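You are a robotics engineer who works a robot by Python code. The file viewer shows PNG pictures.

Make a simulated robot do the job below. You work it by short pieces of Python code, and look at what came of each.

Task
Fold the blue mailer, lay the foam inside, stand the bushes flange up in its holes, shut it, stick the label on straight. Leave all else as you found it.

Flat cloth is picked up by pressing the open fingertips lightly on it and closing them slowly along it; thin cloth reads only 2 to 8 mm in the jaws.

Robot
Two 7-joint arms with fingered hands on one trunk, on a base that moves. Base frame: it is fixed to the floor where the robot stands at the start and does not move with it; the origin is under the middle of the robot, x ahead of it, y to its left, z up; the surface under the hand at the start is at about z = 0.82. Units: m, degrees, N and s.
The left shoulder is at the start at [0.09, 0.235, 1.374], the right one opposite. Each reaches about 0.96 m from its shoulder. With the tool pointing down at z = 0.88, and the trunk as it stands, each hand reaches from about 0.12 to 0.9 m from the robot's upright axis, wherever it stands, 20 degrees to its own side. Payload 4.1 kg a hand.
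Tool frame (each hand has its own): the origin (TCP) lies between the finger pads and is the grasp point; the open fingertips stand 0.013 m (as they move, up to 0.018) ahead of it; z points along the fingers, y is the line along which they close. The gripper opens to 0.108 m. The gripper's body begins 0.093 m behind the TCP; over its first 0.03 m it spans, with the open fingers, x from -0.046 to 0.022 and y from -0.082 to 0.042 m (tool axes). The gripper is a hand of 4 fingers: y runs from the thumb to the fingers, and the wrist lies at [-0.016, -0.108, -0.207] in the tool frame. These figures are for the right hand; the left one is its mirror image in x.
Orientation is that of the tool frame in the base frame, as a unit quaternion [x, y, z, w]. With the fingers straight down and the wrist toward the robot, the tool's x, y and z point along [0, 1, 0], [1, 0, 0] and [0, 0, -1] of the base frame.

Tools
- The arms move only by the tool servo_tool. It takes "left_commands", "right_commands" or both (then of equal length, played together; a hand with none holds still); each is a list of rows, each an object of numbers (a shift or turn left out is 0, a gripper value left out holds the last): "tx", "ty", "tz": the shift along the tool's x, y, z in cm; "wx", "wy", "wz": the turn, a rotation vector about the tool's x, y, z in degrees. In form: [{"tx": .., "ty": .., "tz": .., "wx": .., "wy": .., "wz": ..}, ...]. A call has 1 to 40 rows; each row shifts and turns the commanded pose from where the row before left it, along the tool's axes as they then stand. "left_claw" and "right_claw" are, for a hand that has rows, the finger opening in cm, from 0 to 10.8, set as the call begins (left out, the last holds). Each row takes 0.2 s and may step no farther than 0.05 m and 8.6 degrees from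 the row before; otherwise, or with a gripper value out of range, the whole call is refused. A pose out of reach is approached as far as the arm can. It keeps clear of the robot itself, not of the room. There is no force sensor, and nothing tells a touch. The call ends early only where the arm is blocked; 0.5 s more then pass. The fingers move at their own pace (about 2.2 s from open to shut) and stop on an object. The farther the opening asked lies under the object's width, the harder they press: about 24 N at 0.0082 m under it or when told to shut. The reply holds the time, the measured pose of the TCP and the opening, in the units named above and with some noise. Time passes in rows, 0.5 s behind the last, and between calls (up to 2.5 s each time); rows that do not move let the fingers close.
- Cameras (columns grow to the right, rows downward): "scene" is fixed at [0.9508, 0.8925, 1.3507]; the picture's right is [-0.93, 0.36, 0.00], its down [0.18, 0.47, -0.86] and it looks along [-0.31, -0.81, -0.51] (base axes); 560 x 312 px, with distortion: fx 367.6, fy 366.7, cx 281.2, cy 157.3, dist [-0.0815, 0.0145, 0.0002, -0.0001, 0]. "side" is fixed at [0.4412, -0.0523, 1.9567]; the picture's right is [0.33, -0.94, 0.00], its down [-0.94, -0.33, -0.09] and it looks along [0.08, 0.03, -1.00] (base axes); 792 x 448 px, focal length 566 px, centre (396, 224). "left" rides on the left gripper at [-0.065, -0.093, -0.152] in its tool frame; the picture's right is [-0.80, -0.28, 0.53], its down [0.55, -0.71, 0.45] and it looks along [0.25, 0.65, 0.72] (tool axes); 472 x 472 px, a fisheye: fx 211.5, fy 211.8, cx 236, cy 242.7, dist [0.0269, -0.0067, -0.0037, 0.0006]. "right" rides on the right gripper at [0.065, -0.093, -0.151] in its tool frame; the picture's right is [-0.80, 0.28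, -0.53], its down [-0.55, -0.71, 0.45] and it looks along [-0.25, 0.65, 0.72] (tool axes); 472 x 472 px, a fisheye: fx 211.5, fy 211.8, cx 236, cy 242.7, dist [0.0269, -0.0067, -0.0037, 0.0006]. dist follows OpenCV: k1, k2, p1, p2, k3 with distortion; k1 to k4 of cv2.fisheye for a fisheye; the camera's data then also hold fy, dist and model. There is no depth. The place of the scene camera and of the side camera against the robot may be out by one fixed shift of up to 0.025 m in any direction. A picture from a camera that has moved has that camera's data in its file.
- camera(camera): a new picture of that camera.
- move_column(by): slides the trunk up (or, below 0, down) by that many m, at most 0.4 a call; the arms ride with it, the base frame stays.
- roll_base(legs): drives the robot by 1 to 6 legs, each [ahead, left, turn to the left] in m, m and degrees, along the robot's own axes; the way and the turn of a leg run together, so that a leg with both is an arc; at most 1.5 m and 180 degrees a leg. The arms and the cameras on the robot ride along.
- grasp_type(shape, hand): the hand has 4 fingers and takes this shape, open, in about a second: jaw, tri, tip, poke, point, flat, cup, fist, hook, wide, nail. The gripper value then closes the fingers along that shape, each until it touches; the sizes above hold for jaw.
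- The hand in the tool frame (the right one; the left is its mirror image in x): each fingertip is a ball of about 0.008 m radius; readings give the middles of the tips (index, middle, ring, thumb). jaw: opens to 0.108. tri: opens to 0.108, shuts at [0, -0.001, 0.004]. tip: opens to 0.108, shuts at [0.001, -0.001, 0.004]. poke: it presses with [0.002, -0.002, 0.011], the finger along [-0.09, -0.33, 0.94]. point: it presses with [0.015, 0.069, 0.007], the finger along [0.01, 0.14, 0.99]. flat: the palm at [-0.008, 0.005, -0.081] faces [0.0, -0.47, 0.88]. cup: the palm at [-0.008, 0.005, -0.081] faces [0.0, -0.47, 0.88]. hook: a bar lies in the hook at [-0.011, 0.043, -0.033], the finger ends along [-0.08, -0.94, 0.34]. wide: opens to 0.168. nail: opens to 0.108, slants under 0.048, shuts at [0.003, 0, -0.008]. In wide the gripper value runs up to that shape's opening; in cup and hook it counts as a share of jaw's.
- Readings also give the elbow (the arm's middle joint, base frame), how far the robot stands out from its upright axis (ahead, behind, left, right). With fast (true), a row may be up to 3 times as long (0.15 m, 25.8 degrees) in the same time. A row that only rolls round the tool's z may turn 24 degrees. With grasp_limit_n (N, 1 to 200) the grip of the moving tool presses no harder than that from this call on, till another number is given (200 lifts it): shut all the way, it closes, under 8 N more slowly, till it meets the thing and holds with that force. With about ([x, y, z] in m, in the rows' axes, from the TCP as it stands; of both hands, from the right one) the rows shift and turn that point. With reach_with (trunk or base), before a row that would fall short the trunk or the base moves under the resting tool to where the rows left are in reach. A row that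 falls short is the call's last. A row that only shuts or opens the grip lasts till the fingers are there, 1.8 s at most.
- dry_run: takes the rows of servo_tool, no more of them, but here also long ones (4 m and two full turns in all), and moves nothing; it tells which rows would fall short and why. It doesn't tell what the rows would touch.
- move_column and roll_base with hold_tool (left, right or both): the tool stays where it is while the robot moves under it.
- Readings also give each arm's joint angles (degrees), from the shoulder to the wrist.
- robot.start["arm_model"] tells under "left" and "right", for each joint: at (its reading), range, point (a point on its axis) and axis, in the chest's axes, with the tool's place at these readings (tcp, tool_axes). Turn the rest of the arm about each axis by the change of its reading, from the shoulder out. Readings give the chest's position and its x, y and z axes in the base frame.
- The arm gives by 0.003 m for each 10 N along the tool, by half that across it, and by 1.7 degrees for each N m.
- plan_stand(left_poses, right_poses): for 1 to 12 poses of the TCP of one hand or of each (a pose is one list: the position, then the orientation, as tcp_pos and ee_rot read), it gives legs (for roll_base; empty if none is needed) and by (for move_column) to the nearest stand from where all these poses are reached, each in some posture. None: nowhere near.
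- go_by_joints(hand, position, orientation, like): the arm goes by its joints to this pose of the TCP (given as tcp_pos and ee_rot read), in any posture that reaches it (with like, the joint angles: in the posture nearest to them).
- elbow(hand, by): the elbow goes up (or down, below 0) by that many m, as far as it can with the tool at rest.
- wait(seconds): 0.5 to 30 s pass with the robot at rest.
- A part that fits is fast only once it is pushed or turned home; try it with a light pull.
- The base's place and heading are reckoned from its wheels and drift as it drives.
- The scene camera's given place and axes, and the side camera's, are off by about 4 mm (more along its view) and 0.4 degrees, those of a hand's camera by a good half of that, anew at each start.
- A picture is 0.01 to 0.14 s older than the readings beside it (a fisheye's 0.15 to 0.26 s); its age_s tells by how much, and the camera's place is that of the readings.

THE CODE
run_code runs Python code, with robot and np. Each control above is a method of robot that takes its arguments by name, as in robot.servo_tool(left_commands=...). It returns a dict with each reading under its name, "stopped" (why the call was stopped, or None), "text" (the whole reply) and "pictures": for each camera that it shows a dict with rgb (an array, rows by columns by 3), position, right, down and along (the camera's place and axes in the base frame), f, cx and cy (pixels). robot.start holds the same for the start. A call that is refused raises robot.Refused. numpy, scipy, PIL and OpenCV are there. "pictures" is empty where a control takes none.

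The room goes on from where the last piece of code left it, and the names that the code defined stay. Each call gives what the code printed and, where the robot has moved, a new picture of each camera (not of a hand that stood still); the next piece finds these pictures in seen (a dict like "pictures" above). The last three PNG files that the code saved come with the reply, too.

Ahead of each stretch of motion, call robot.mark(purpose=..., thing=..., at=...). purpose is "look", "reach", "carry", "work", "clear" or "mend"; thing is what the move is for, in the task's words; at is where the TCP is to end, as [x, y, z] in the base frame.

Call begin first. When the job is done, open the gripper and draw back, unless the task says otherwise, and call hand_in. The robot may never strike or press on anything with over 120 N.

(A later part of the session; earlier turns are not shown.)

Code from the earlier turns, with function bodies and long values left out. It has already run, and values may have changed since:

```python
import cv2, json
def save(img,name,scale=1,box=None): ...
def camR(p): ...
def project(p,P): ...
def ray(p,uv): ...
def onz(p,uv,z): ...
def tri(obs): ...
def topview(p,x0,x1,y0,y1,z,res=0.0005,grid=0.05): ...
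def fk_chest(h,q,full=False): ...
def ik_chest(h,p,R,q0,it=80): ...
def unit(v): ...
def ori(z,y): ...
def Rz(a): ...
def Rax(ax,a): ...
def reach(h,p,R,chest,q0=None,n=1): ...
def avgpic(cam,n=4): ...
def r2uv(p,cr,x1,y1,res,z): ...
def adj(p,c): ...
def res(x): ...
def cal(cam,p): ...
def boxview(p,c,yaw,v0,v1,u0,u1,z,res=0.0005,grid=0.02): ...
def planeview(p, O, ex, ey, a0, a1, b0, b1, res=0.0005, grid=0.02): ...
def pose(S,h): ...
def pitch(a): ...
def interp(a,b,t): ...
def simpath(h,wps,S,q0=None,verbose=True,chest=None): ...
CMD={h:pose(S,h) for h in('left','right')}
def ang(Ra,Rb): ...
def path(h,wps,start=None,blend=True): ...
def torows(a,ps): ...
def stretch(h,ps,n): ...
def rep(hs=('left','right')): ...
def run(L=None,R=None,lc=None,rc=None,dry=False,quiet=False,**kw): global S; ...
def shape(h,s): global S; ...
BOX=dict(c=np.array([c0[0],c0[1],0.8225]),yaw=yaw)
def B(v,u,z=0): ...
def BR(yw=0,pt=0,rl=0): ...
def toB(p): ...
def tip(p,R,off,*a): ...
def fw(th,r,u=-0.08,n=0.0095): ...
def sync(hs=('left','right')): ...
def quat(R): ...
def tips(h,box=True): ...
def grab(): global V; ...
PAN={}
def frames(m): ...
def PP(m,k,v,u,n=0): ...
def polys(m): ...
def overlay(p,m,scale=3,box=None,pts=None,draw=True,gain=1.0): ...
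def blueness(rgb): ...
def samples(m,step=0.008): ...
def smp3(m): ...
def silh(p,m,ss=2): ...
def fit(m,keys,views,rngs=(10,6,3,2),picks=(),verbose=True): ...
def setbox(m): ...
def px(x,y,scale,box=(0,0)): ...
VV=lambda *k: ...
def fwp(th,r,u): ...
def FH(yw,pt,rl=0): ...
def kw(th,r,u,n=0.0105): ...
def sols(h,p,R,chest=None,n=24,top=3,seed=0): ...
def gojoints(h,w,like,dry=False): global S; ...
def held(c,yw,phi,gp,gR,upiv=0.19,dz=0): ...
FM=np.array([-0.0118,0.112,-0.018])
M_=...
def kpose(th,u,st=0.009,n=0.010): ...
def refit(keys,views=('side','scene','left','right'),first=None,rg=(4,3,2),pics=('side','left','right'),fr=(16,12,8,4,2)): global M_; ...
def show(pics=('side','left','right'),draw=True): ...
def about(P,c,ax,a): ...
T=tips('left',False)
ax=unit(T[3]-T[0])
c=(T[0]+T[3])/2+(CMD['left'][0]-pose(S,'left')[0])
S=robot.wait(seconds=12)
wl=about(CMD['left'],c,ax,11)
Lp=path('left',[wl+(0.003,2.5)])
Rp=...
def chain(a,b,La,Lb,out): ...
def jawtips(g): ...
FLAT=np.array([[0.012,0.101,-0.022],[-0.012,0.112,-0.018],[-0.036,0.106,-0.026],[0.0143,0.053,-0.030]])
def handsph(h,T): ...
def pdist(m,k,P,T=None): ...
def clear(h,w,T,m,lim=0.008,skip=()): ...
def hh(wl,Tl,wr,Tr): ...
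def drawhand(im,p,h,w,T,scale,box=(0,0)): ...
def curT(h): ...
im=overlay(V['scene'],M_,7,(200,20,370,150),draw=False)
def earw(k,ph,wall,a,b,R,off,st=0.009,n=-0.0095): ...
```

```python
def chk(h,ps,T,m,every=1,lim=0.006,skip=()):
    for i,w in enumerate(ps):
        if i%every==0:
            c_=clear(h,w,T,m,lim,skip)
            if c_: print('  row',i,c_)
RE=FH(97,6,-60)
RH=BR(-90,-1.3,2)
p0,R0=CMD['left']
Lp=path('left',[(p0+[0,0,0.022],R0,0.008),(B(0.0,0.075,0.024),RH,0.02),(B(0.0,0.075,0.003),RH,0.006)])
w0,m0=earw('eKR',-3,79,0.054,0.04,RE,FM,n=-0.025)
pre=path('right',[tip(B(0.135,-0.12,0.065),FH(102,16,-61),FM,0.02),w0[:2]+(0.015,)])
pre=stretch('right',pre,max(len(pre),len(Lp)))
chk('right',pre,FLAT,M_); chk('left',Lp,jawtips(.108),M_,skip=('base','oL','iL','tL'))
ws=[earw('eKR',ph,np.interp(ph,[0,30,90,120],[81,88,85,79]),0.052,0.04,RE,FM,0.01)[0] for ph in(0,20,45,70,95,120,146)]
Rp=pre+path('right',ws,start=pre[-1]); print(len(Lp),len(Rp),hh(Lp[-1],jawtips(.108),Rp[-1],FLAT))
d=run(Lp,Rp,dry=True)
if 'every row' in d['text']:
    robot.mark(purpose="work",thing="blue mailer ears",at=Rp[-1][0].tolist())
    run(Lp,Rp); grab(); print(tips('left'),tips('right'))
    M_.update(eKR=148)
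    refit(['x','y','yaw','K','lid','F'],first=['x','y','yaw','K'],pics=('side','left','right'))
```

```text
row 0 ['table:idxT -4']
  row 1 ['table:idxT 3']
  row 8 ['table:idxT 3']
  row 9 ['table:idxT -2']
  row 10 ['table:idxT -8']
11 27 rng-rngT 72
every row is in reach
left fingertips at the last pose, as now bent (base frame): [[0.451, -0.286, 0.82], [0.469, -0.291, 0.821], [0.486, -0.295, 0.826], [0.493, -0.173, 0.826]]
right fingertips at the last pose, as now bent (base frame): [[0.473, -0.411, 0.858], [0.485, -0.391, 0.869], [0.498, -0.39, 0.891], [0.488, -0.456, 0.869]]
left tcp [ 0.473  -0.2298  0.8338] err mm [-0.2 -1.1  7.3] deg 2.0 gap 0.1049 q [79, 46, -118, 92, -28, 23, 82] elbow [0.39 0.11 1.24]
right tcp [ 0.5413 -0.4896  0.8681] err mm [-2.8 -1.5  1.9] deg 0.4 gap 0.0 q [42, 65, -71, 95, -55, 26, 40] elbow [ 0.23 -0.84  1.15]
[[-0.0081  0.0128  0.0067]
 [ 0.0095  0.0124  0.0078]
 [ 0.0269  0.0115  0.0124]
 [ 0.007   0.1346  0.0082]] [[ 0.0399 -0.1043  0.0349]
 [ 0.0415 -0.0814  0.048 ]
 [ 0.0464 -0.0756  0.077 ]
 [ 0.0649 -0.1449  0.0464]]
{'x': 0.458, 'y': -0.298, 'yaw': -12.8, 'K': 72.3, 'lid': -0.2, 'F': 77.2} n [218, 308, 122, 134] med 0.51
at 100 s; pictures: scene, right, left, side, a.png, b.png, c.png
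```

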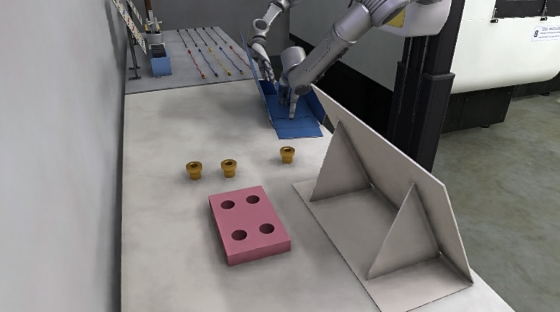

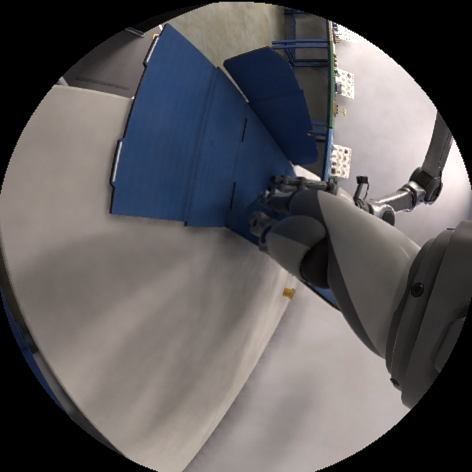

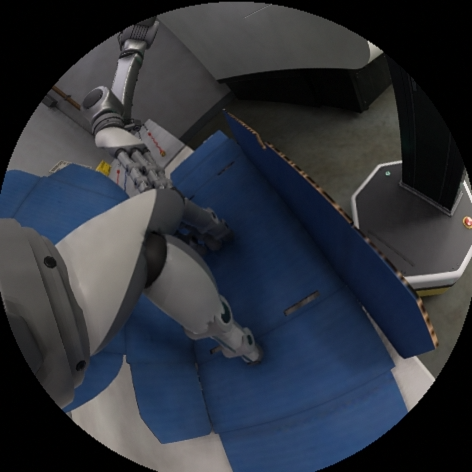

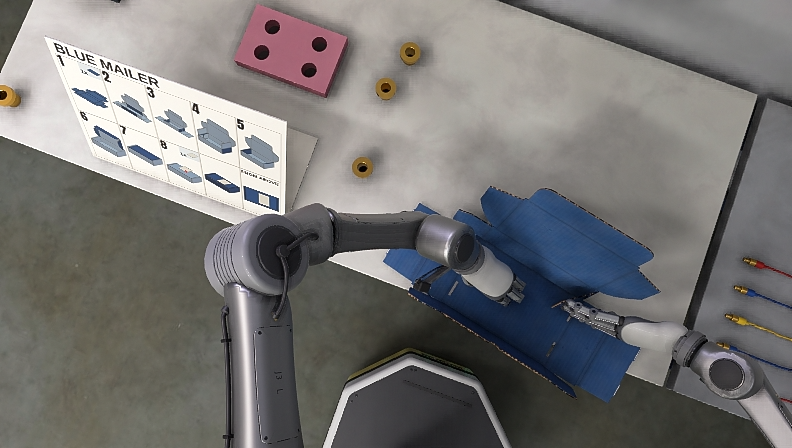

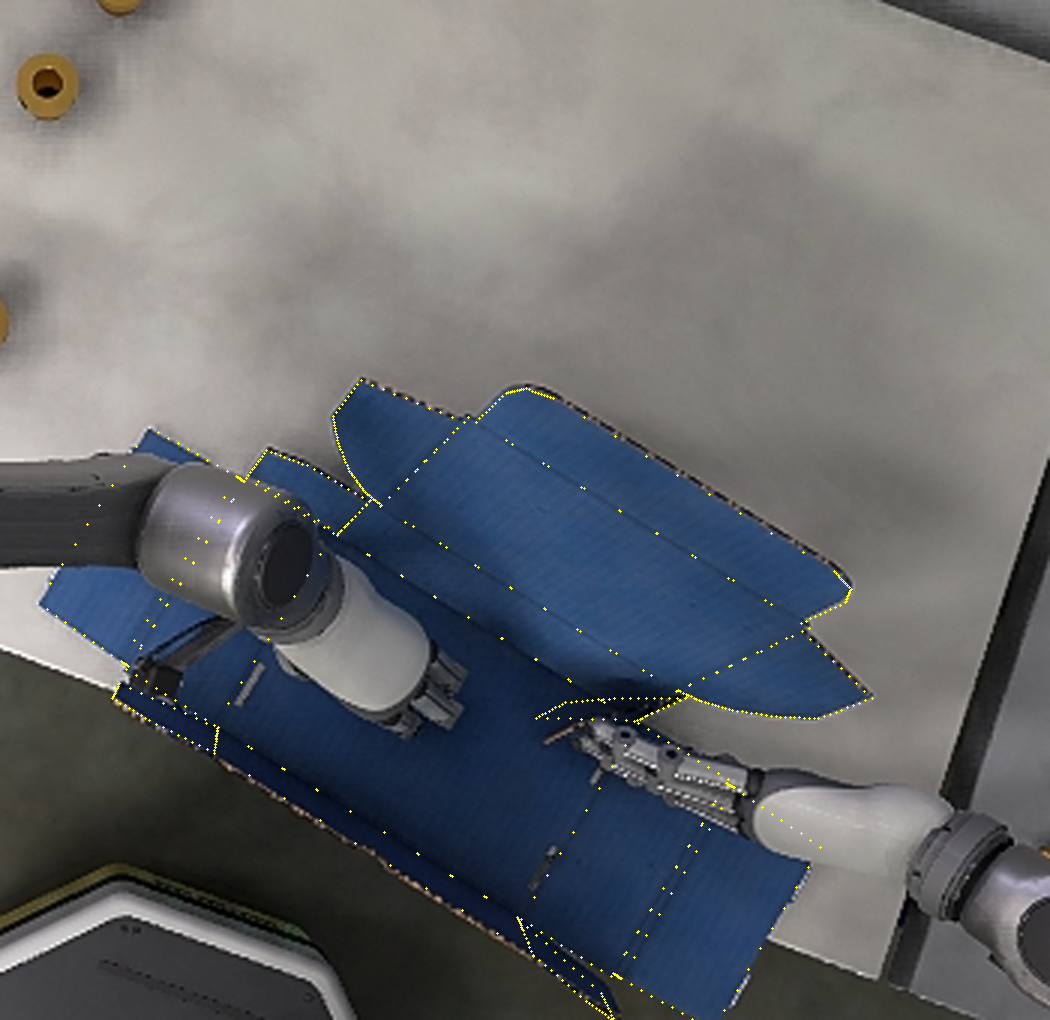

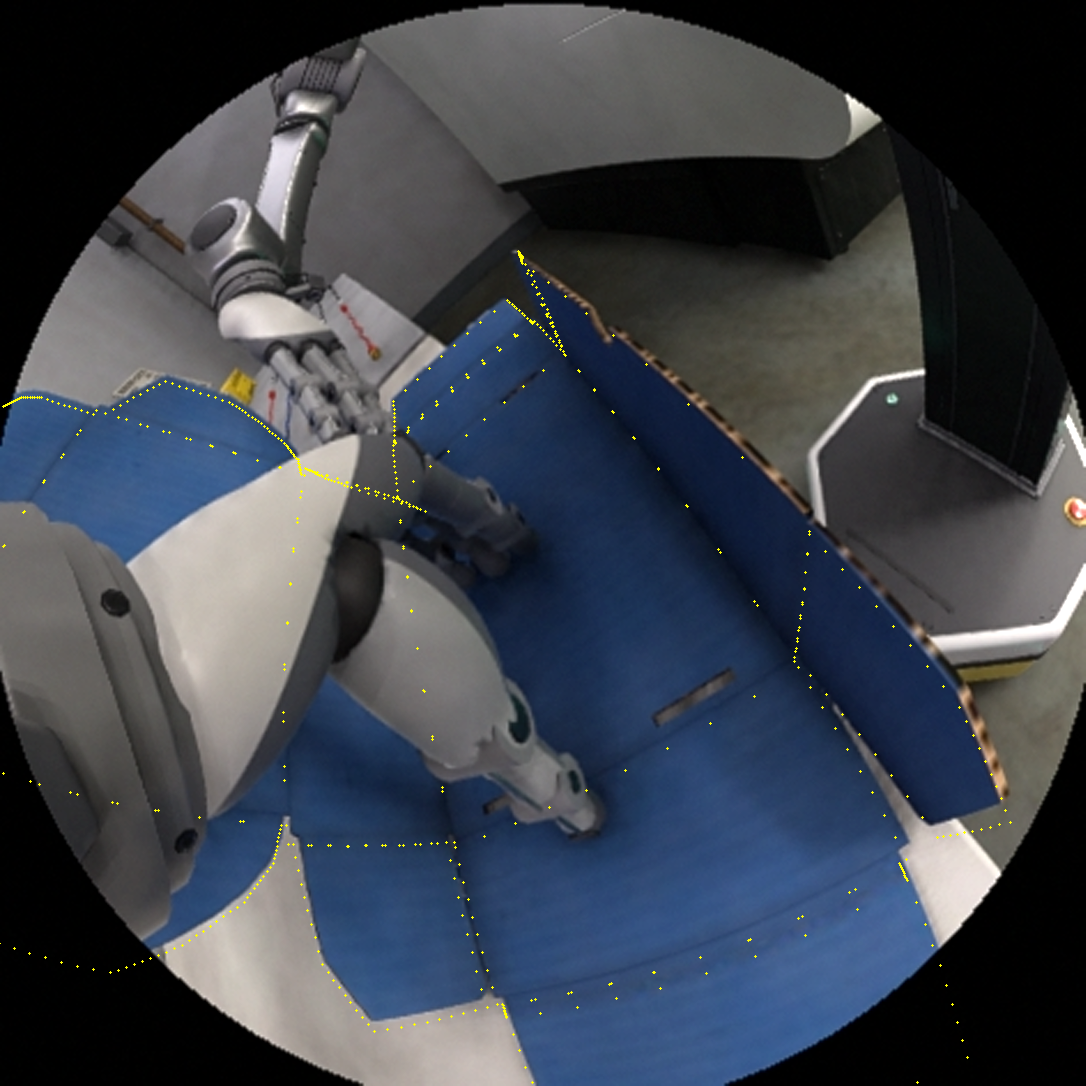

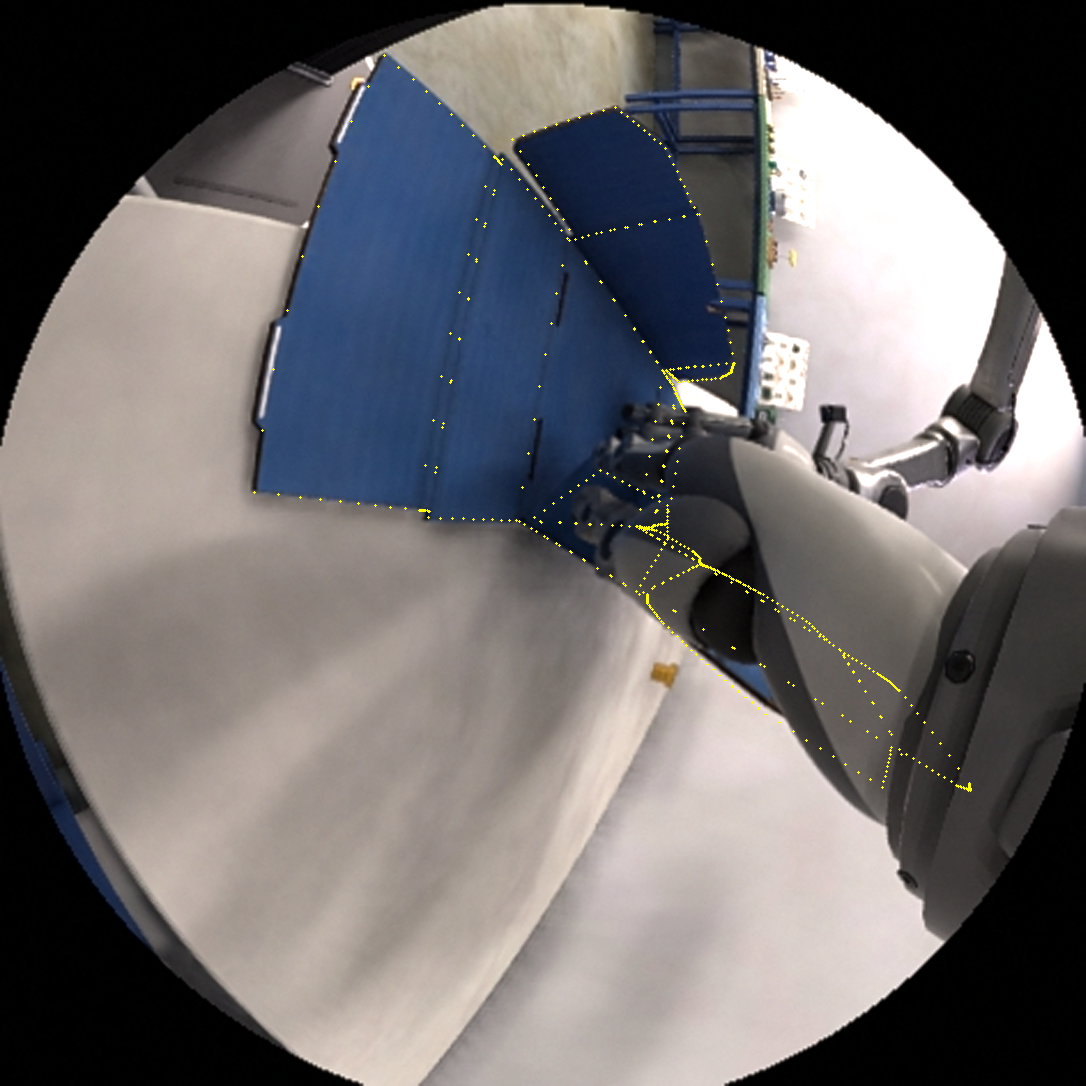

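```python
setbox(M_)
Rp=path('right',[earw('eKR',152,71,0.052,0.039,RE,FM,0.005)[0]]); Rp+=[Rp[-1]]*12
robot.mark(purpose="work",thing="blue mailer ears",at=Rp[-1][0].tolist())
run(None,Rp); grab(); M_.update(eKR=148,K=70); save(overlay(V['side'],M_,5,(480,240,680,400)),'c.png')
M_.update(eKR=84,K=78)
RF=FH(88,6,-55)
ws=[earw('eKR',ph,77,0.052,0.04,RE,FM,0.012)[0] for ph in(125,100,75)]
ws+=[tip(B(-0.01,-0.185,0.055),FH(93,6,-58),FM,0.02),tip(B(-0.07,-0.222,0.06),FH(90,6,-56),FM,0.02),tip(B(-0.122,-0.21,0.05),RF,FM,0.02),earw('eFR',-5,78,0.054,0.04,RF,FM,0.012,n=-0.026)[0]]
pre=path('right',ws); chk('right',pre[8:],FLAT,M_)
W2=[earw('eFR',ph,wl_,0.052,0.04,RF,FM,0.01) for ph,wl_ in((0,80),(20,85),(45,88),(70,86),(95,82),(120,76),(140,72),(155,70))]
for w,m in W2: print(clear('right',w,FLAT,m))
Rp=pre+path('right',[w for w,m in W2],start=pre[-1]); print(len(Rp))
d=run(None,Rp,dry=True)
```

```text
right tcp [ 0.554  -0.483   0.8686] err mm [-2.4 -0.1  1.1] deg 0.5 gap 0.0 q [43, 63, -71, 93, -55, 26, 41] elbow [ 0.24 -0.84  1.15]
  row 11 ['eFR:rngT -0']
  row 12 ['eFR:rngT -4']
['eFR:rngT -3']
['eFR:rngT -4']
['eFR:rngT -4']
['eFR:rngT -2']
['eFR:midT 0']
['eFR:midT 0']
['eFR:midT 0']
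['F:idxT 7', 'eFR:idxT -4']
39
every row is in reach
right fingertips at the last pose, as now bent (base frame): [[0.363, -0.375, 0.861], [0.376, -0.355, 0.874], [0.393, -0.358, 0.895], [0.371, -0.422, 0.87]]
at 103 s; pictures: scene, right, side, c.png
```

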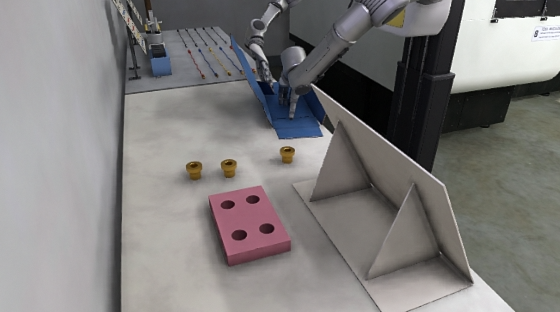

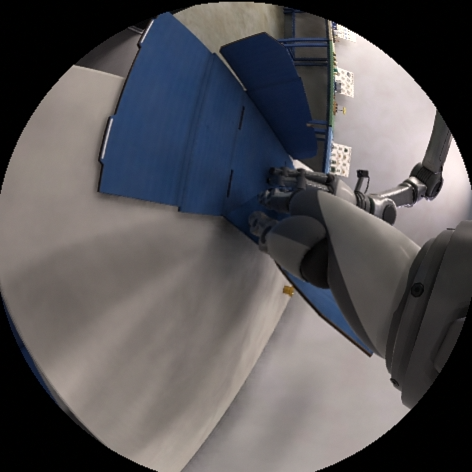

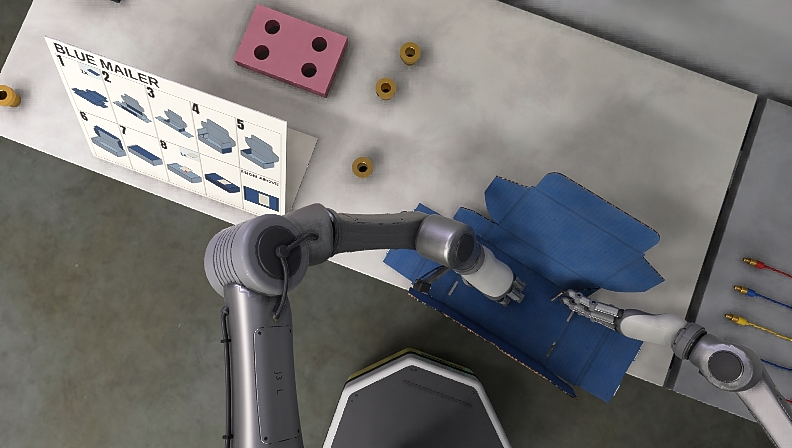

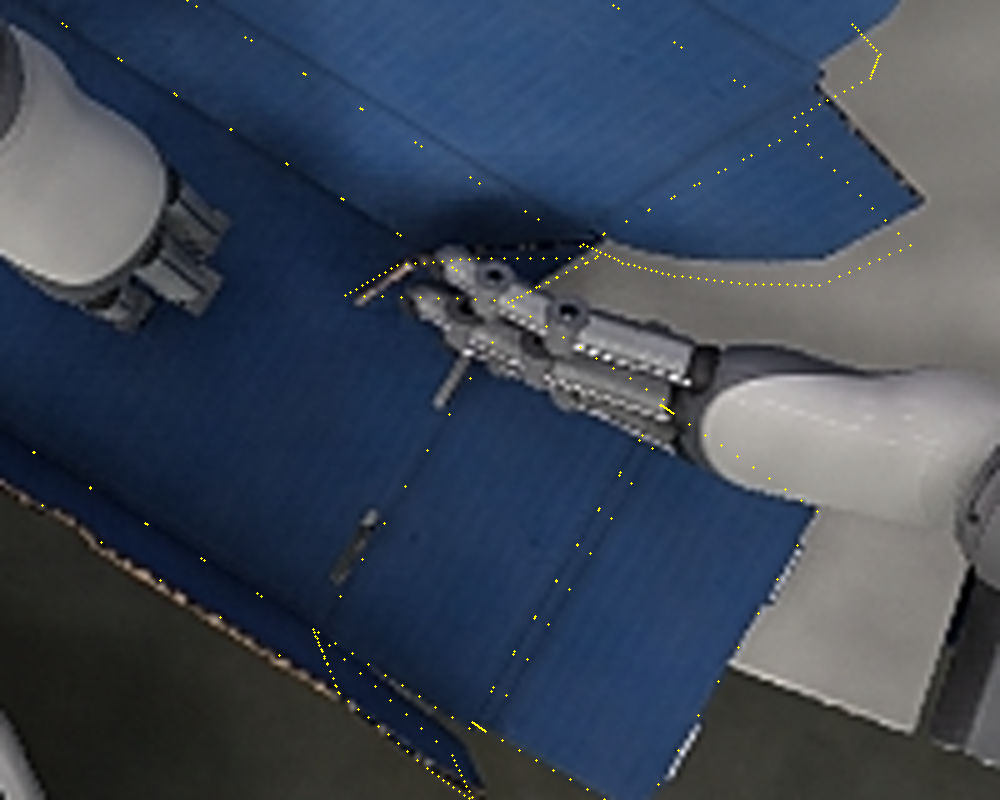

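```python
ws=[earw('eKR',ph,wl_,0.052,0.04,RE,FM,0.012)[0] for ph,wl_ in((125,73),(100,76),(72,77))]
ws+=[tip(B(-0.01,-0.19,0.06),FH(93,6,-58),FM,0.02),tip(B(-0.07,-0.228,0.065),FH(90,6,-56),FM,0.02),tip(B(-0.135,-0.215,0.055),RF,FM,0.02),earw('eFR',-5,78,0.054,0.04,RF,FM,0.015,n=-0.03)[0]]
pre=path('right',ws); chk('right',pre[8:],FLAT,M_)
robot.mark(purpose="reach",thing="blue mailer ears",at=pre[-1][0].tolist())
run(None,pre); grab(); M_.update(eKR=75,K=77)
refit(['x','y','yaw','K','lid','F','eKR','eFR'],first=['x','y','yaw','K'],pics=('side','left','right'))
```

```text
row 12 ['eFR:rngT 5']
  row 13 ['eFR:rngT -0']
right tcp [ 0.3398 -0.5431  0.8467] err mm [-2.1  0.8 -0.4] deg 0.2 gap 0.0 q [20, 84, -78, 124, -48, -2, 30] elbow [ 0.09 -0.91  1.2 ]
{'x': 0.4586, 'y': -0.2977, 'yaw': -12.7, 'K': 69.5, 'lid': -0.5, 'F': 76.5, 'eKR': 76.1, 'eFR': -4.1} n [213, 310, 125, 101] med 0.52
at 108 s; pictures: scene, right, side, a.png, b.png, c.png
```

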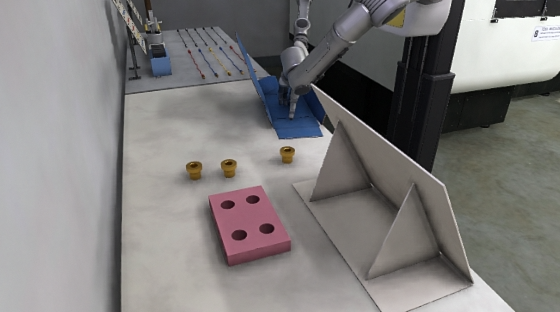

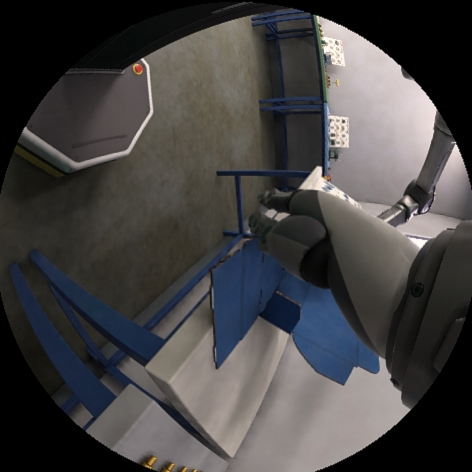

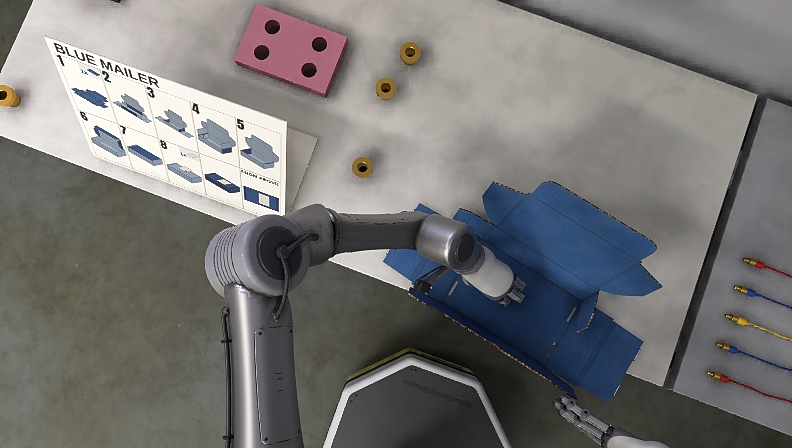

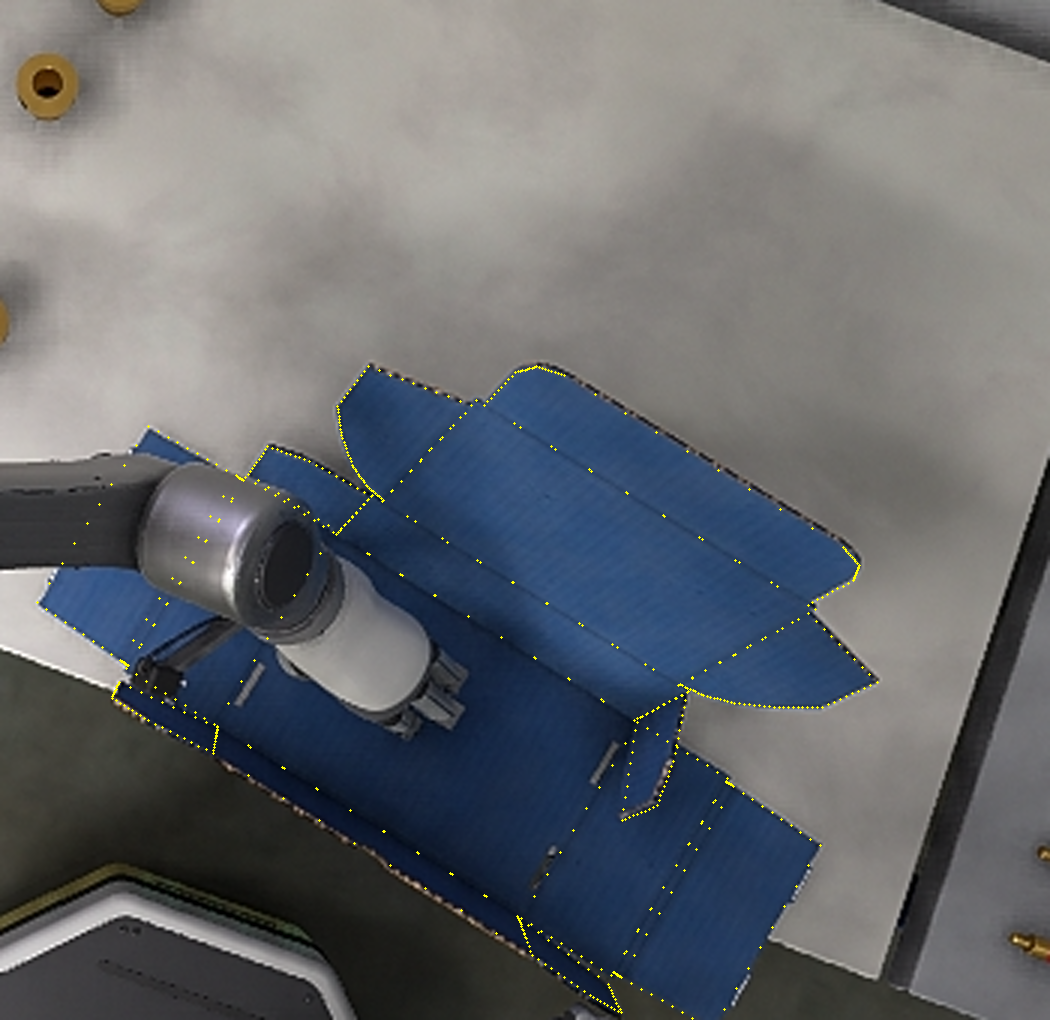

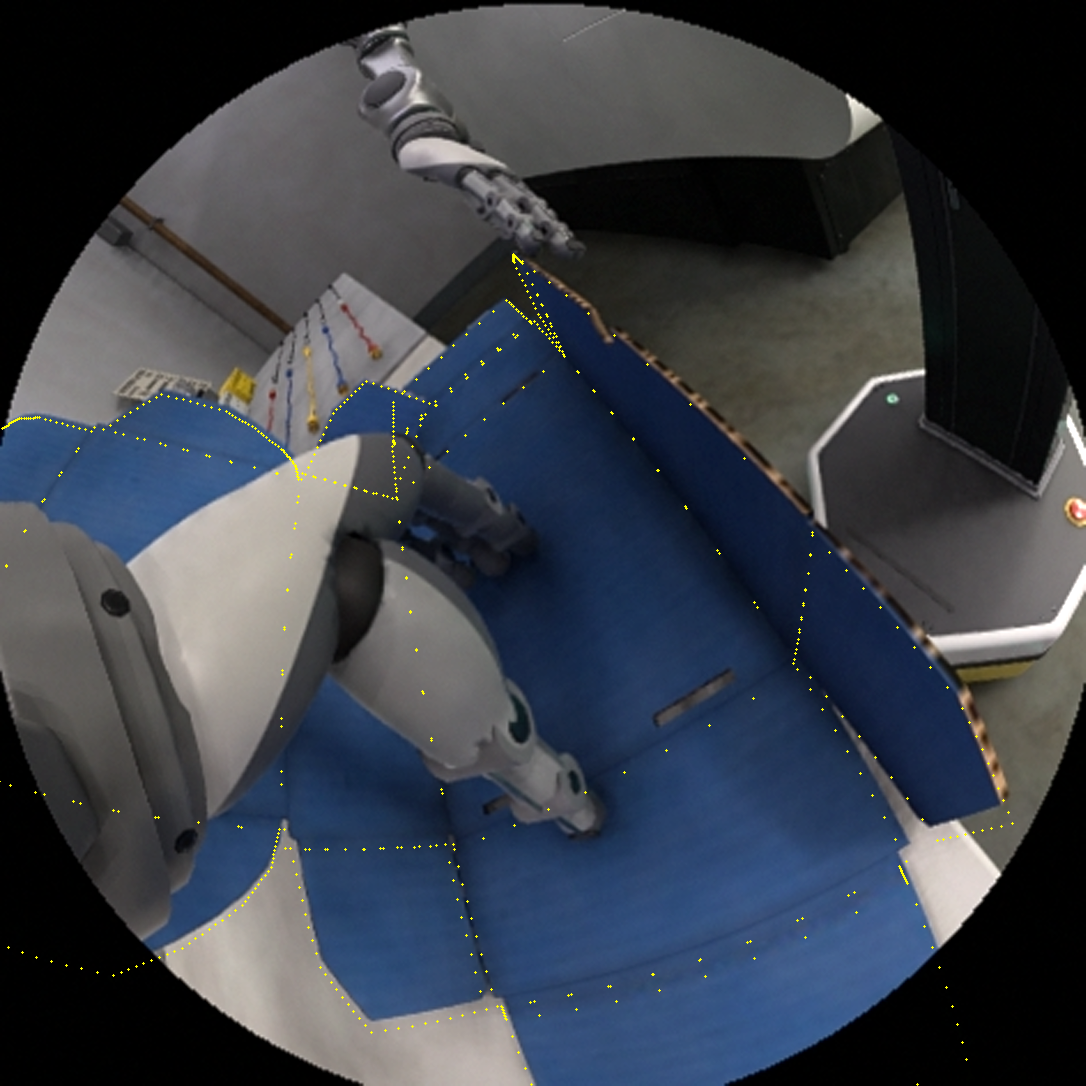

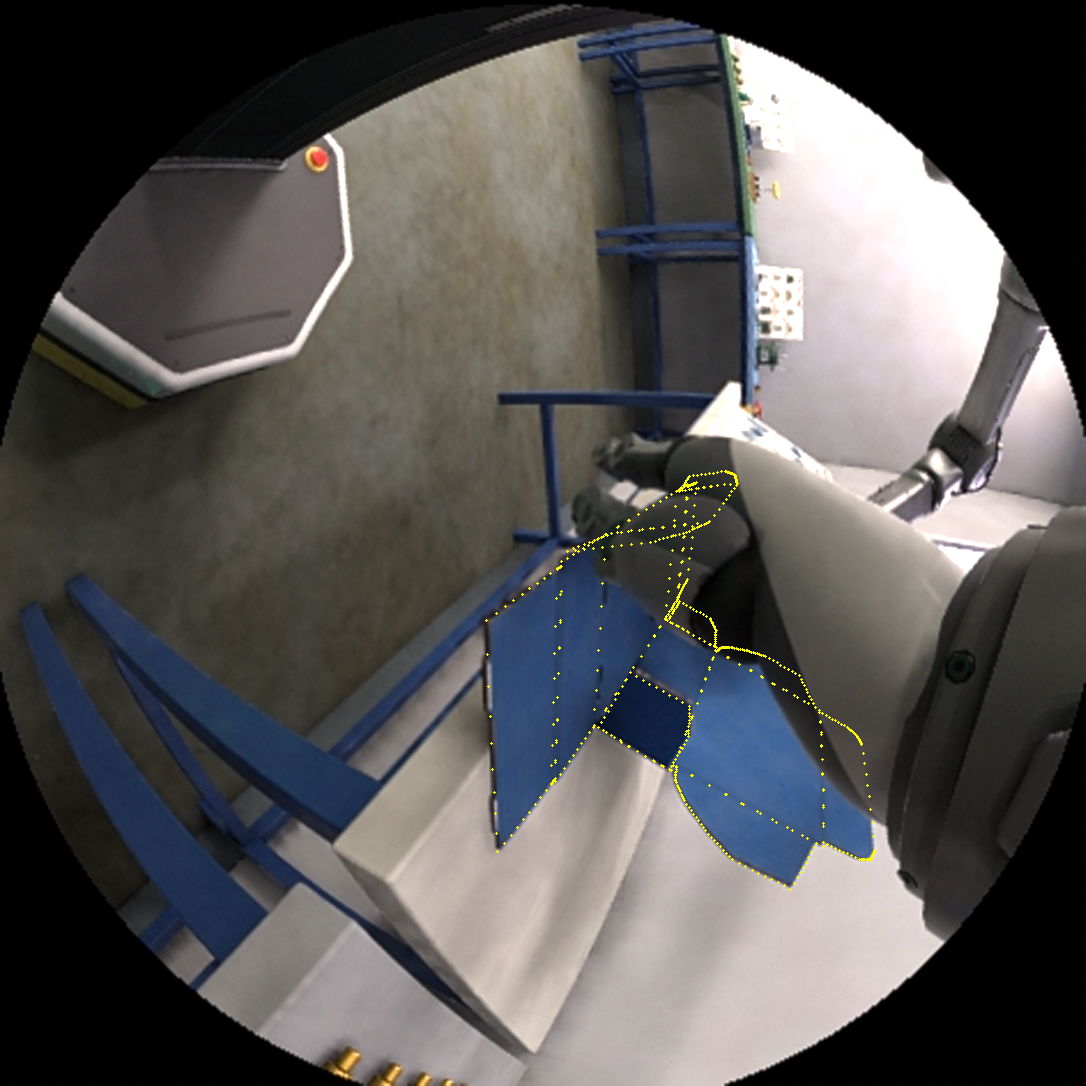

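```python
setbox(M_)
W2=[earw('eFR',ph,wl_,0.053,0.036,RF,FM,0.01) for ph,wl_ in((0,80),(20,85),(45,88),(70,86),(95,82),(120,76),(140,72),(153,69))]
for w,m in W2: print(clear('right',w,FLAT,m))
Rp=path('right',[w for w,m in W2]); Rp+=[Rp[-1]]*8
robot.mark(purpose="work",thing="blue mailer ears",at=Rp[-1][0].tolist())
run(None,Rp); grab(); M_.update(eFR=145,F=70); print(tips('right'))
refit(['x','y','yaw','K','F','eKR','eFR'],first=['x','y','yaw','K','F'],pics=('side','left','right'))
```

```text
['eFR:rngT -3']
['eFR:rngT -4']
['eFR:rngT -7']
['eFR:rngT -5']
['eFR:rngT -1']
['eFR:midT 0']
['eFR:midT 0']
['eFR:idxT -3']
right tcp [ 0.4193 -0.4647  0.863 ] err mm [-2.2  0.3  2.6] deg 0.5 gap 0.0 q [59, 71, -110, 120, -46, -13, 44] elbow [ 0.24 -0.85  1.23]
[[-0.0789 -0.0945  0.0385]
 [-0.0653 -0.0738  0.0486]
 [-0.0492 -0.0732  0.0709]
 [-0.0554 -0.1407  0.0458]]
{'x': 0.4578, 'y': -0.2996, 'yaw': -12.8, 'K': 69.4, 'F': 60.4, 'eKR': 78.9, 'eFR': 133.7} n [197, 291, 110, 155] med 0.7
at 114 s; pictures: scene, right, side, a.png, b.png, c.png
```

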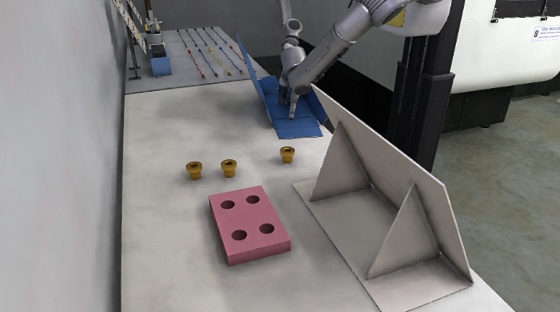

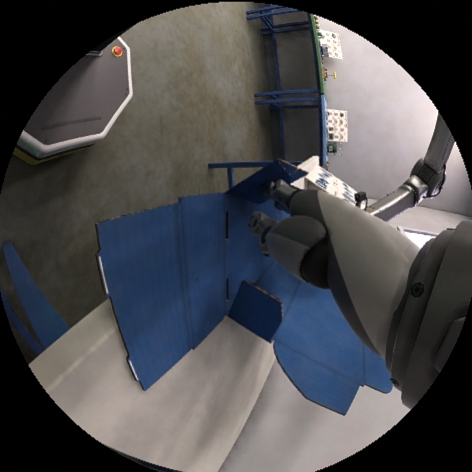

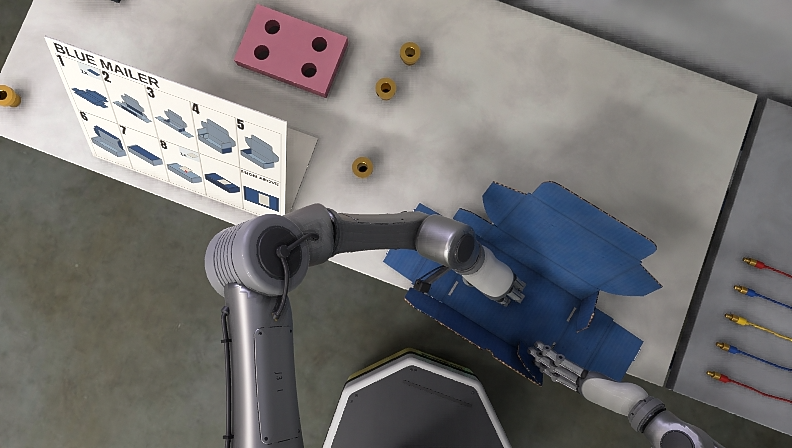

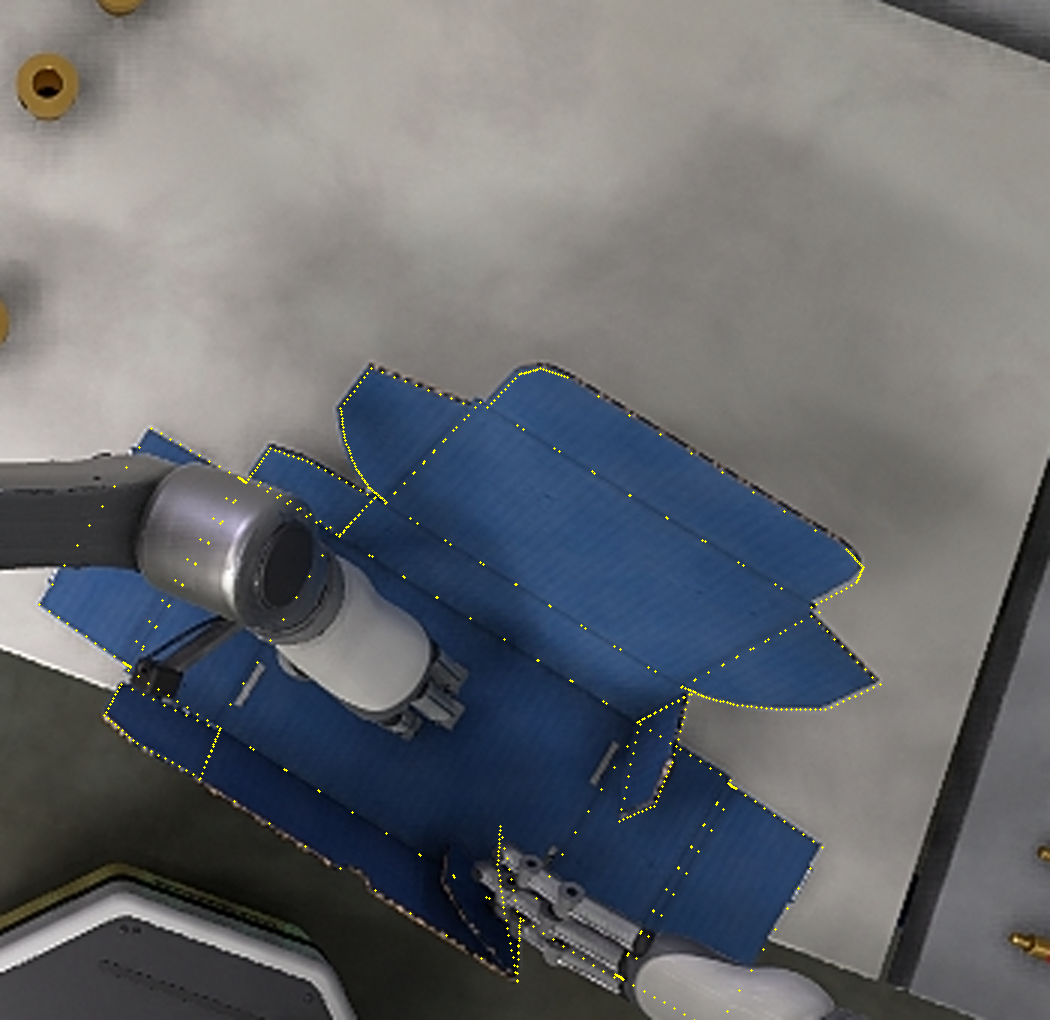

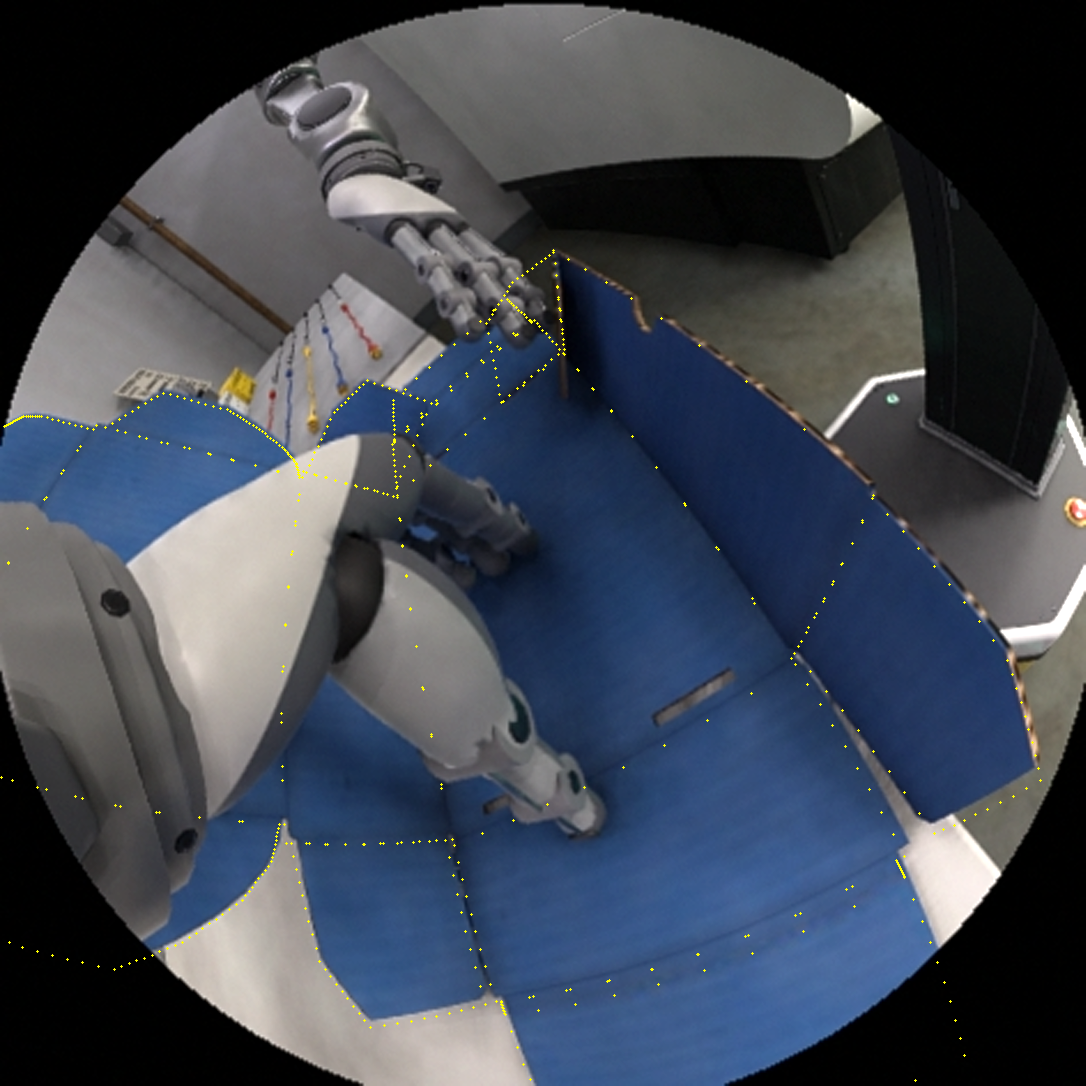

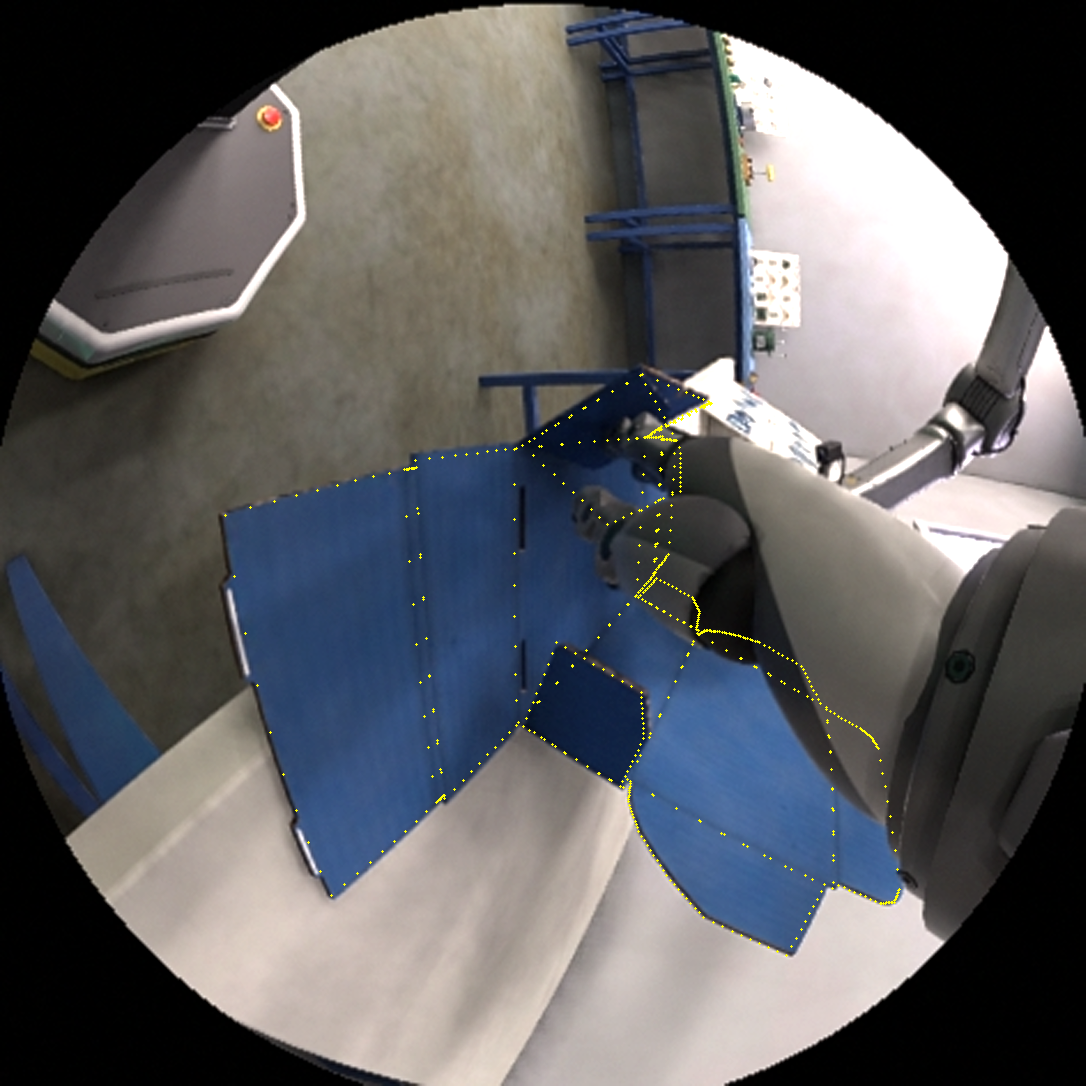

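```python
ws=[earw('eFR',ph,wl_,0.053,0.038,RF,FM,0.012)[0] for ph,wl_ in((135,74),(110,78),(85,78))]
ws+=[tip(B(-0.02,-0.20,0.07),FH(85,8,-52),FM,0.02)]
Rp=path('right',ws)
robot.mark(purpose="clear",thing="blue mailer ears",at=Rp[-1][0].tolist())
run(None,Rp); grab(); M_.update(eFR=90,F=72)
refit(['x','y','yaw','K','F','eKR','eFR'],first=['x','y','yaw','K','F'],pics=('side','left','right'))
print(np.round(toB(CMD['right'][0]),3),np.round(Rz(-BOX['yaw'])@CMD['right'][1],2))
```

```text
right tcp [ 0.4197 -0.5982  0.8797] err mm [-3.2 -0.1 -0.4] deg 0.3 gap 0.0 q [19, 85, -64, 116, -37, 12, 30] elbow [ 0.09 -0.91  1.22]
{'x': 0.4583, 'y': -0.2982, 'yaw': -12.7, 'K': 69.4, 'F': 61.8, 'eKR': 76.7, 'eFR': 83.8} n [207, 285, 121, 122] med 0.5
[ 0.031 -0.301  0.057] [[-0.65 -0.43  0.63]
 [-0.36  0.9   0.24]
 [-0.67 -0.07 -0.74]]
at 116 s; pictures: scene, right, side, a.png, b.png, c.png
```

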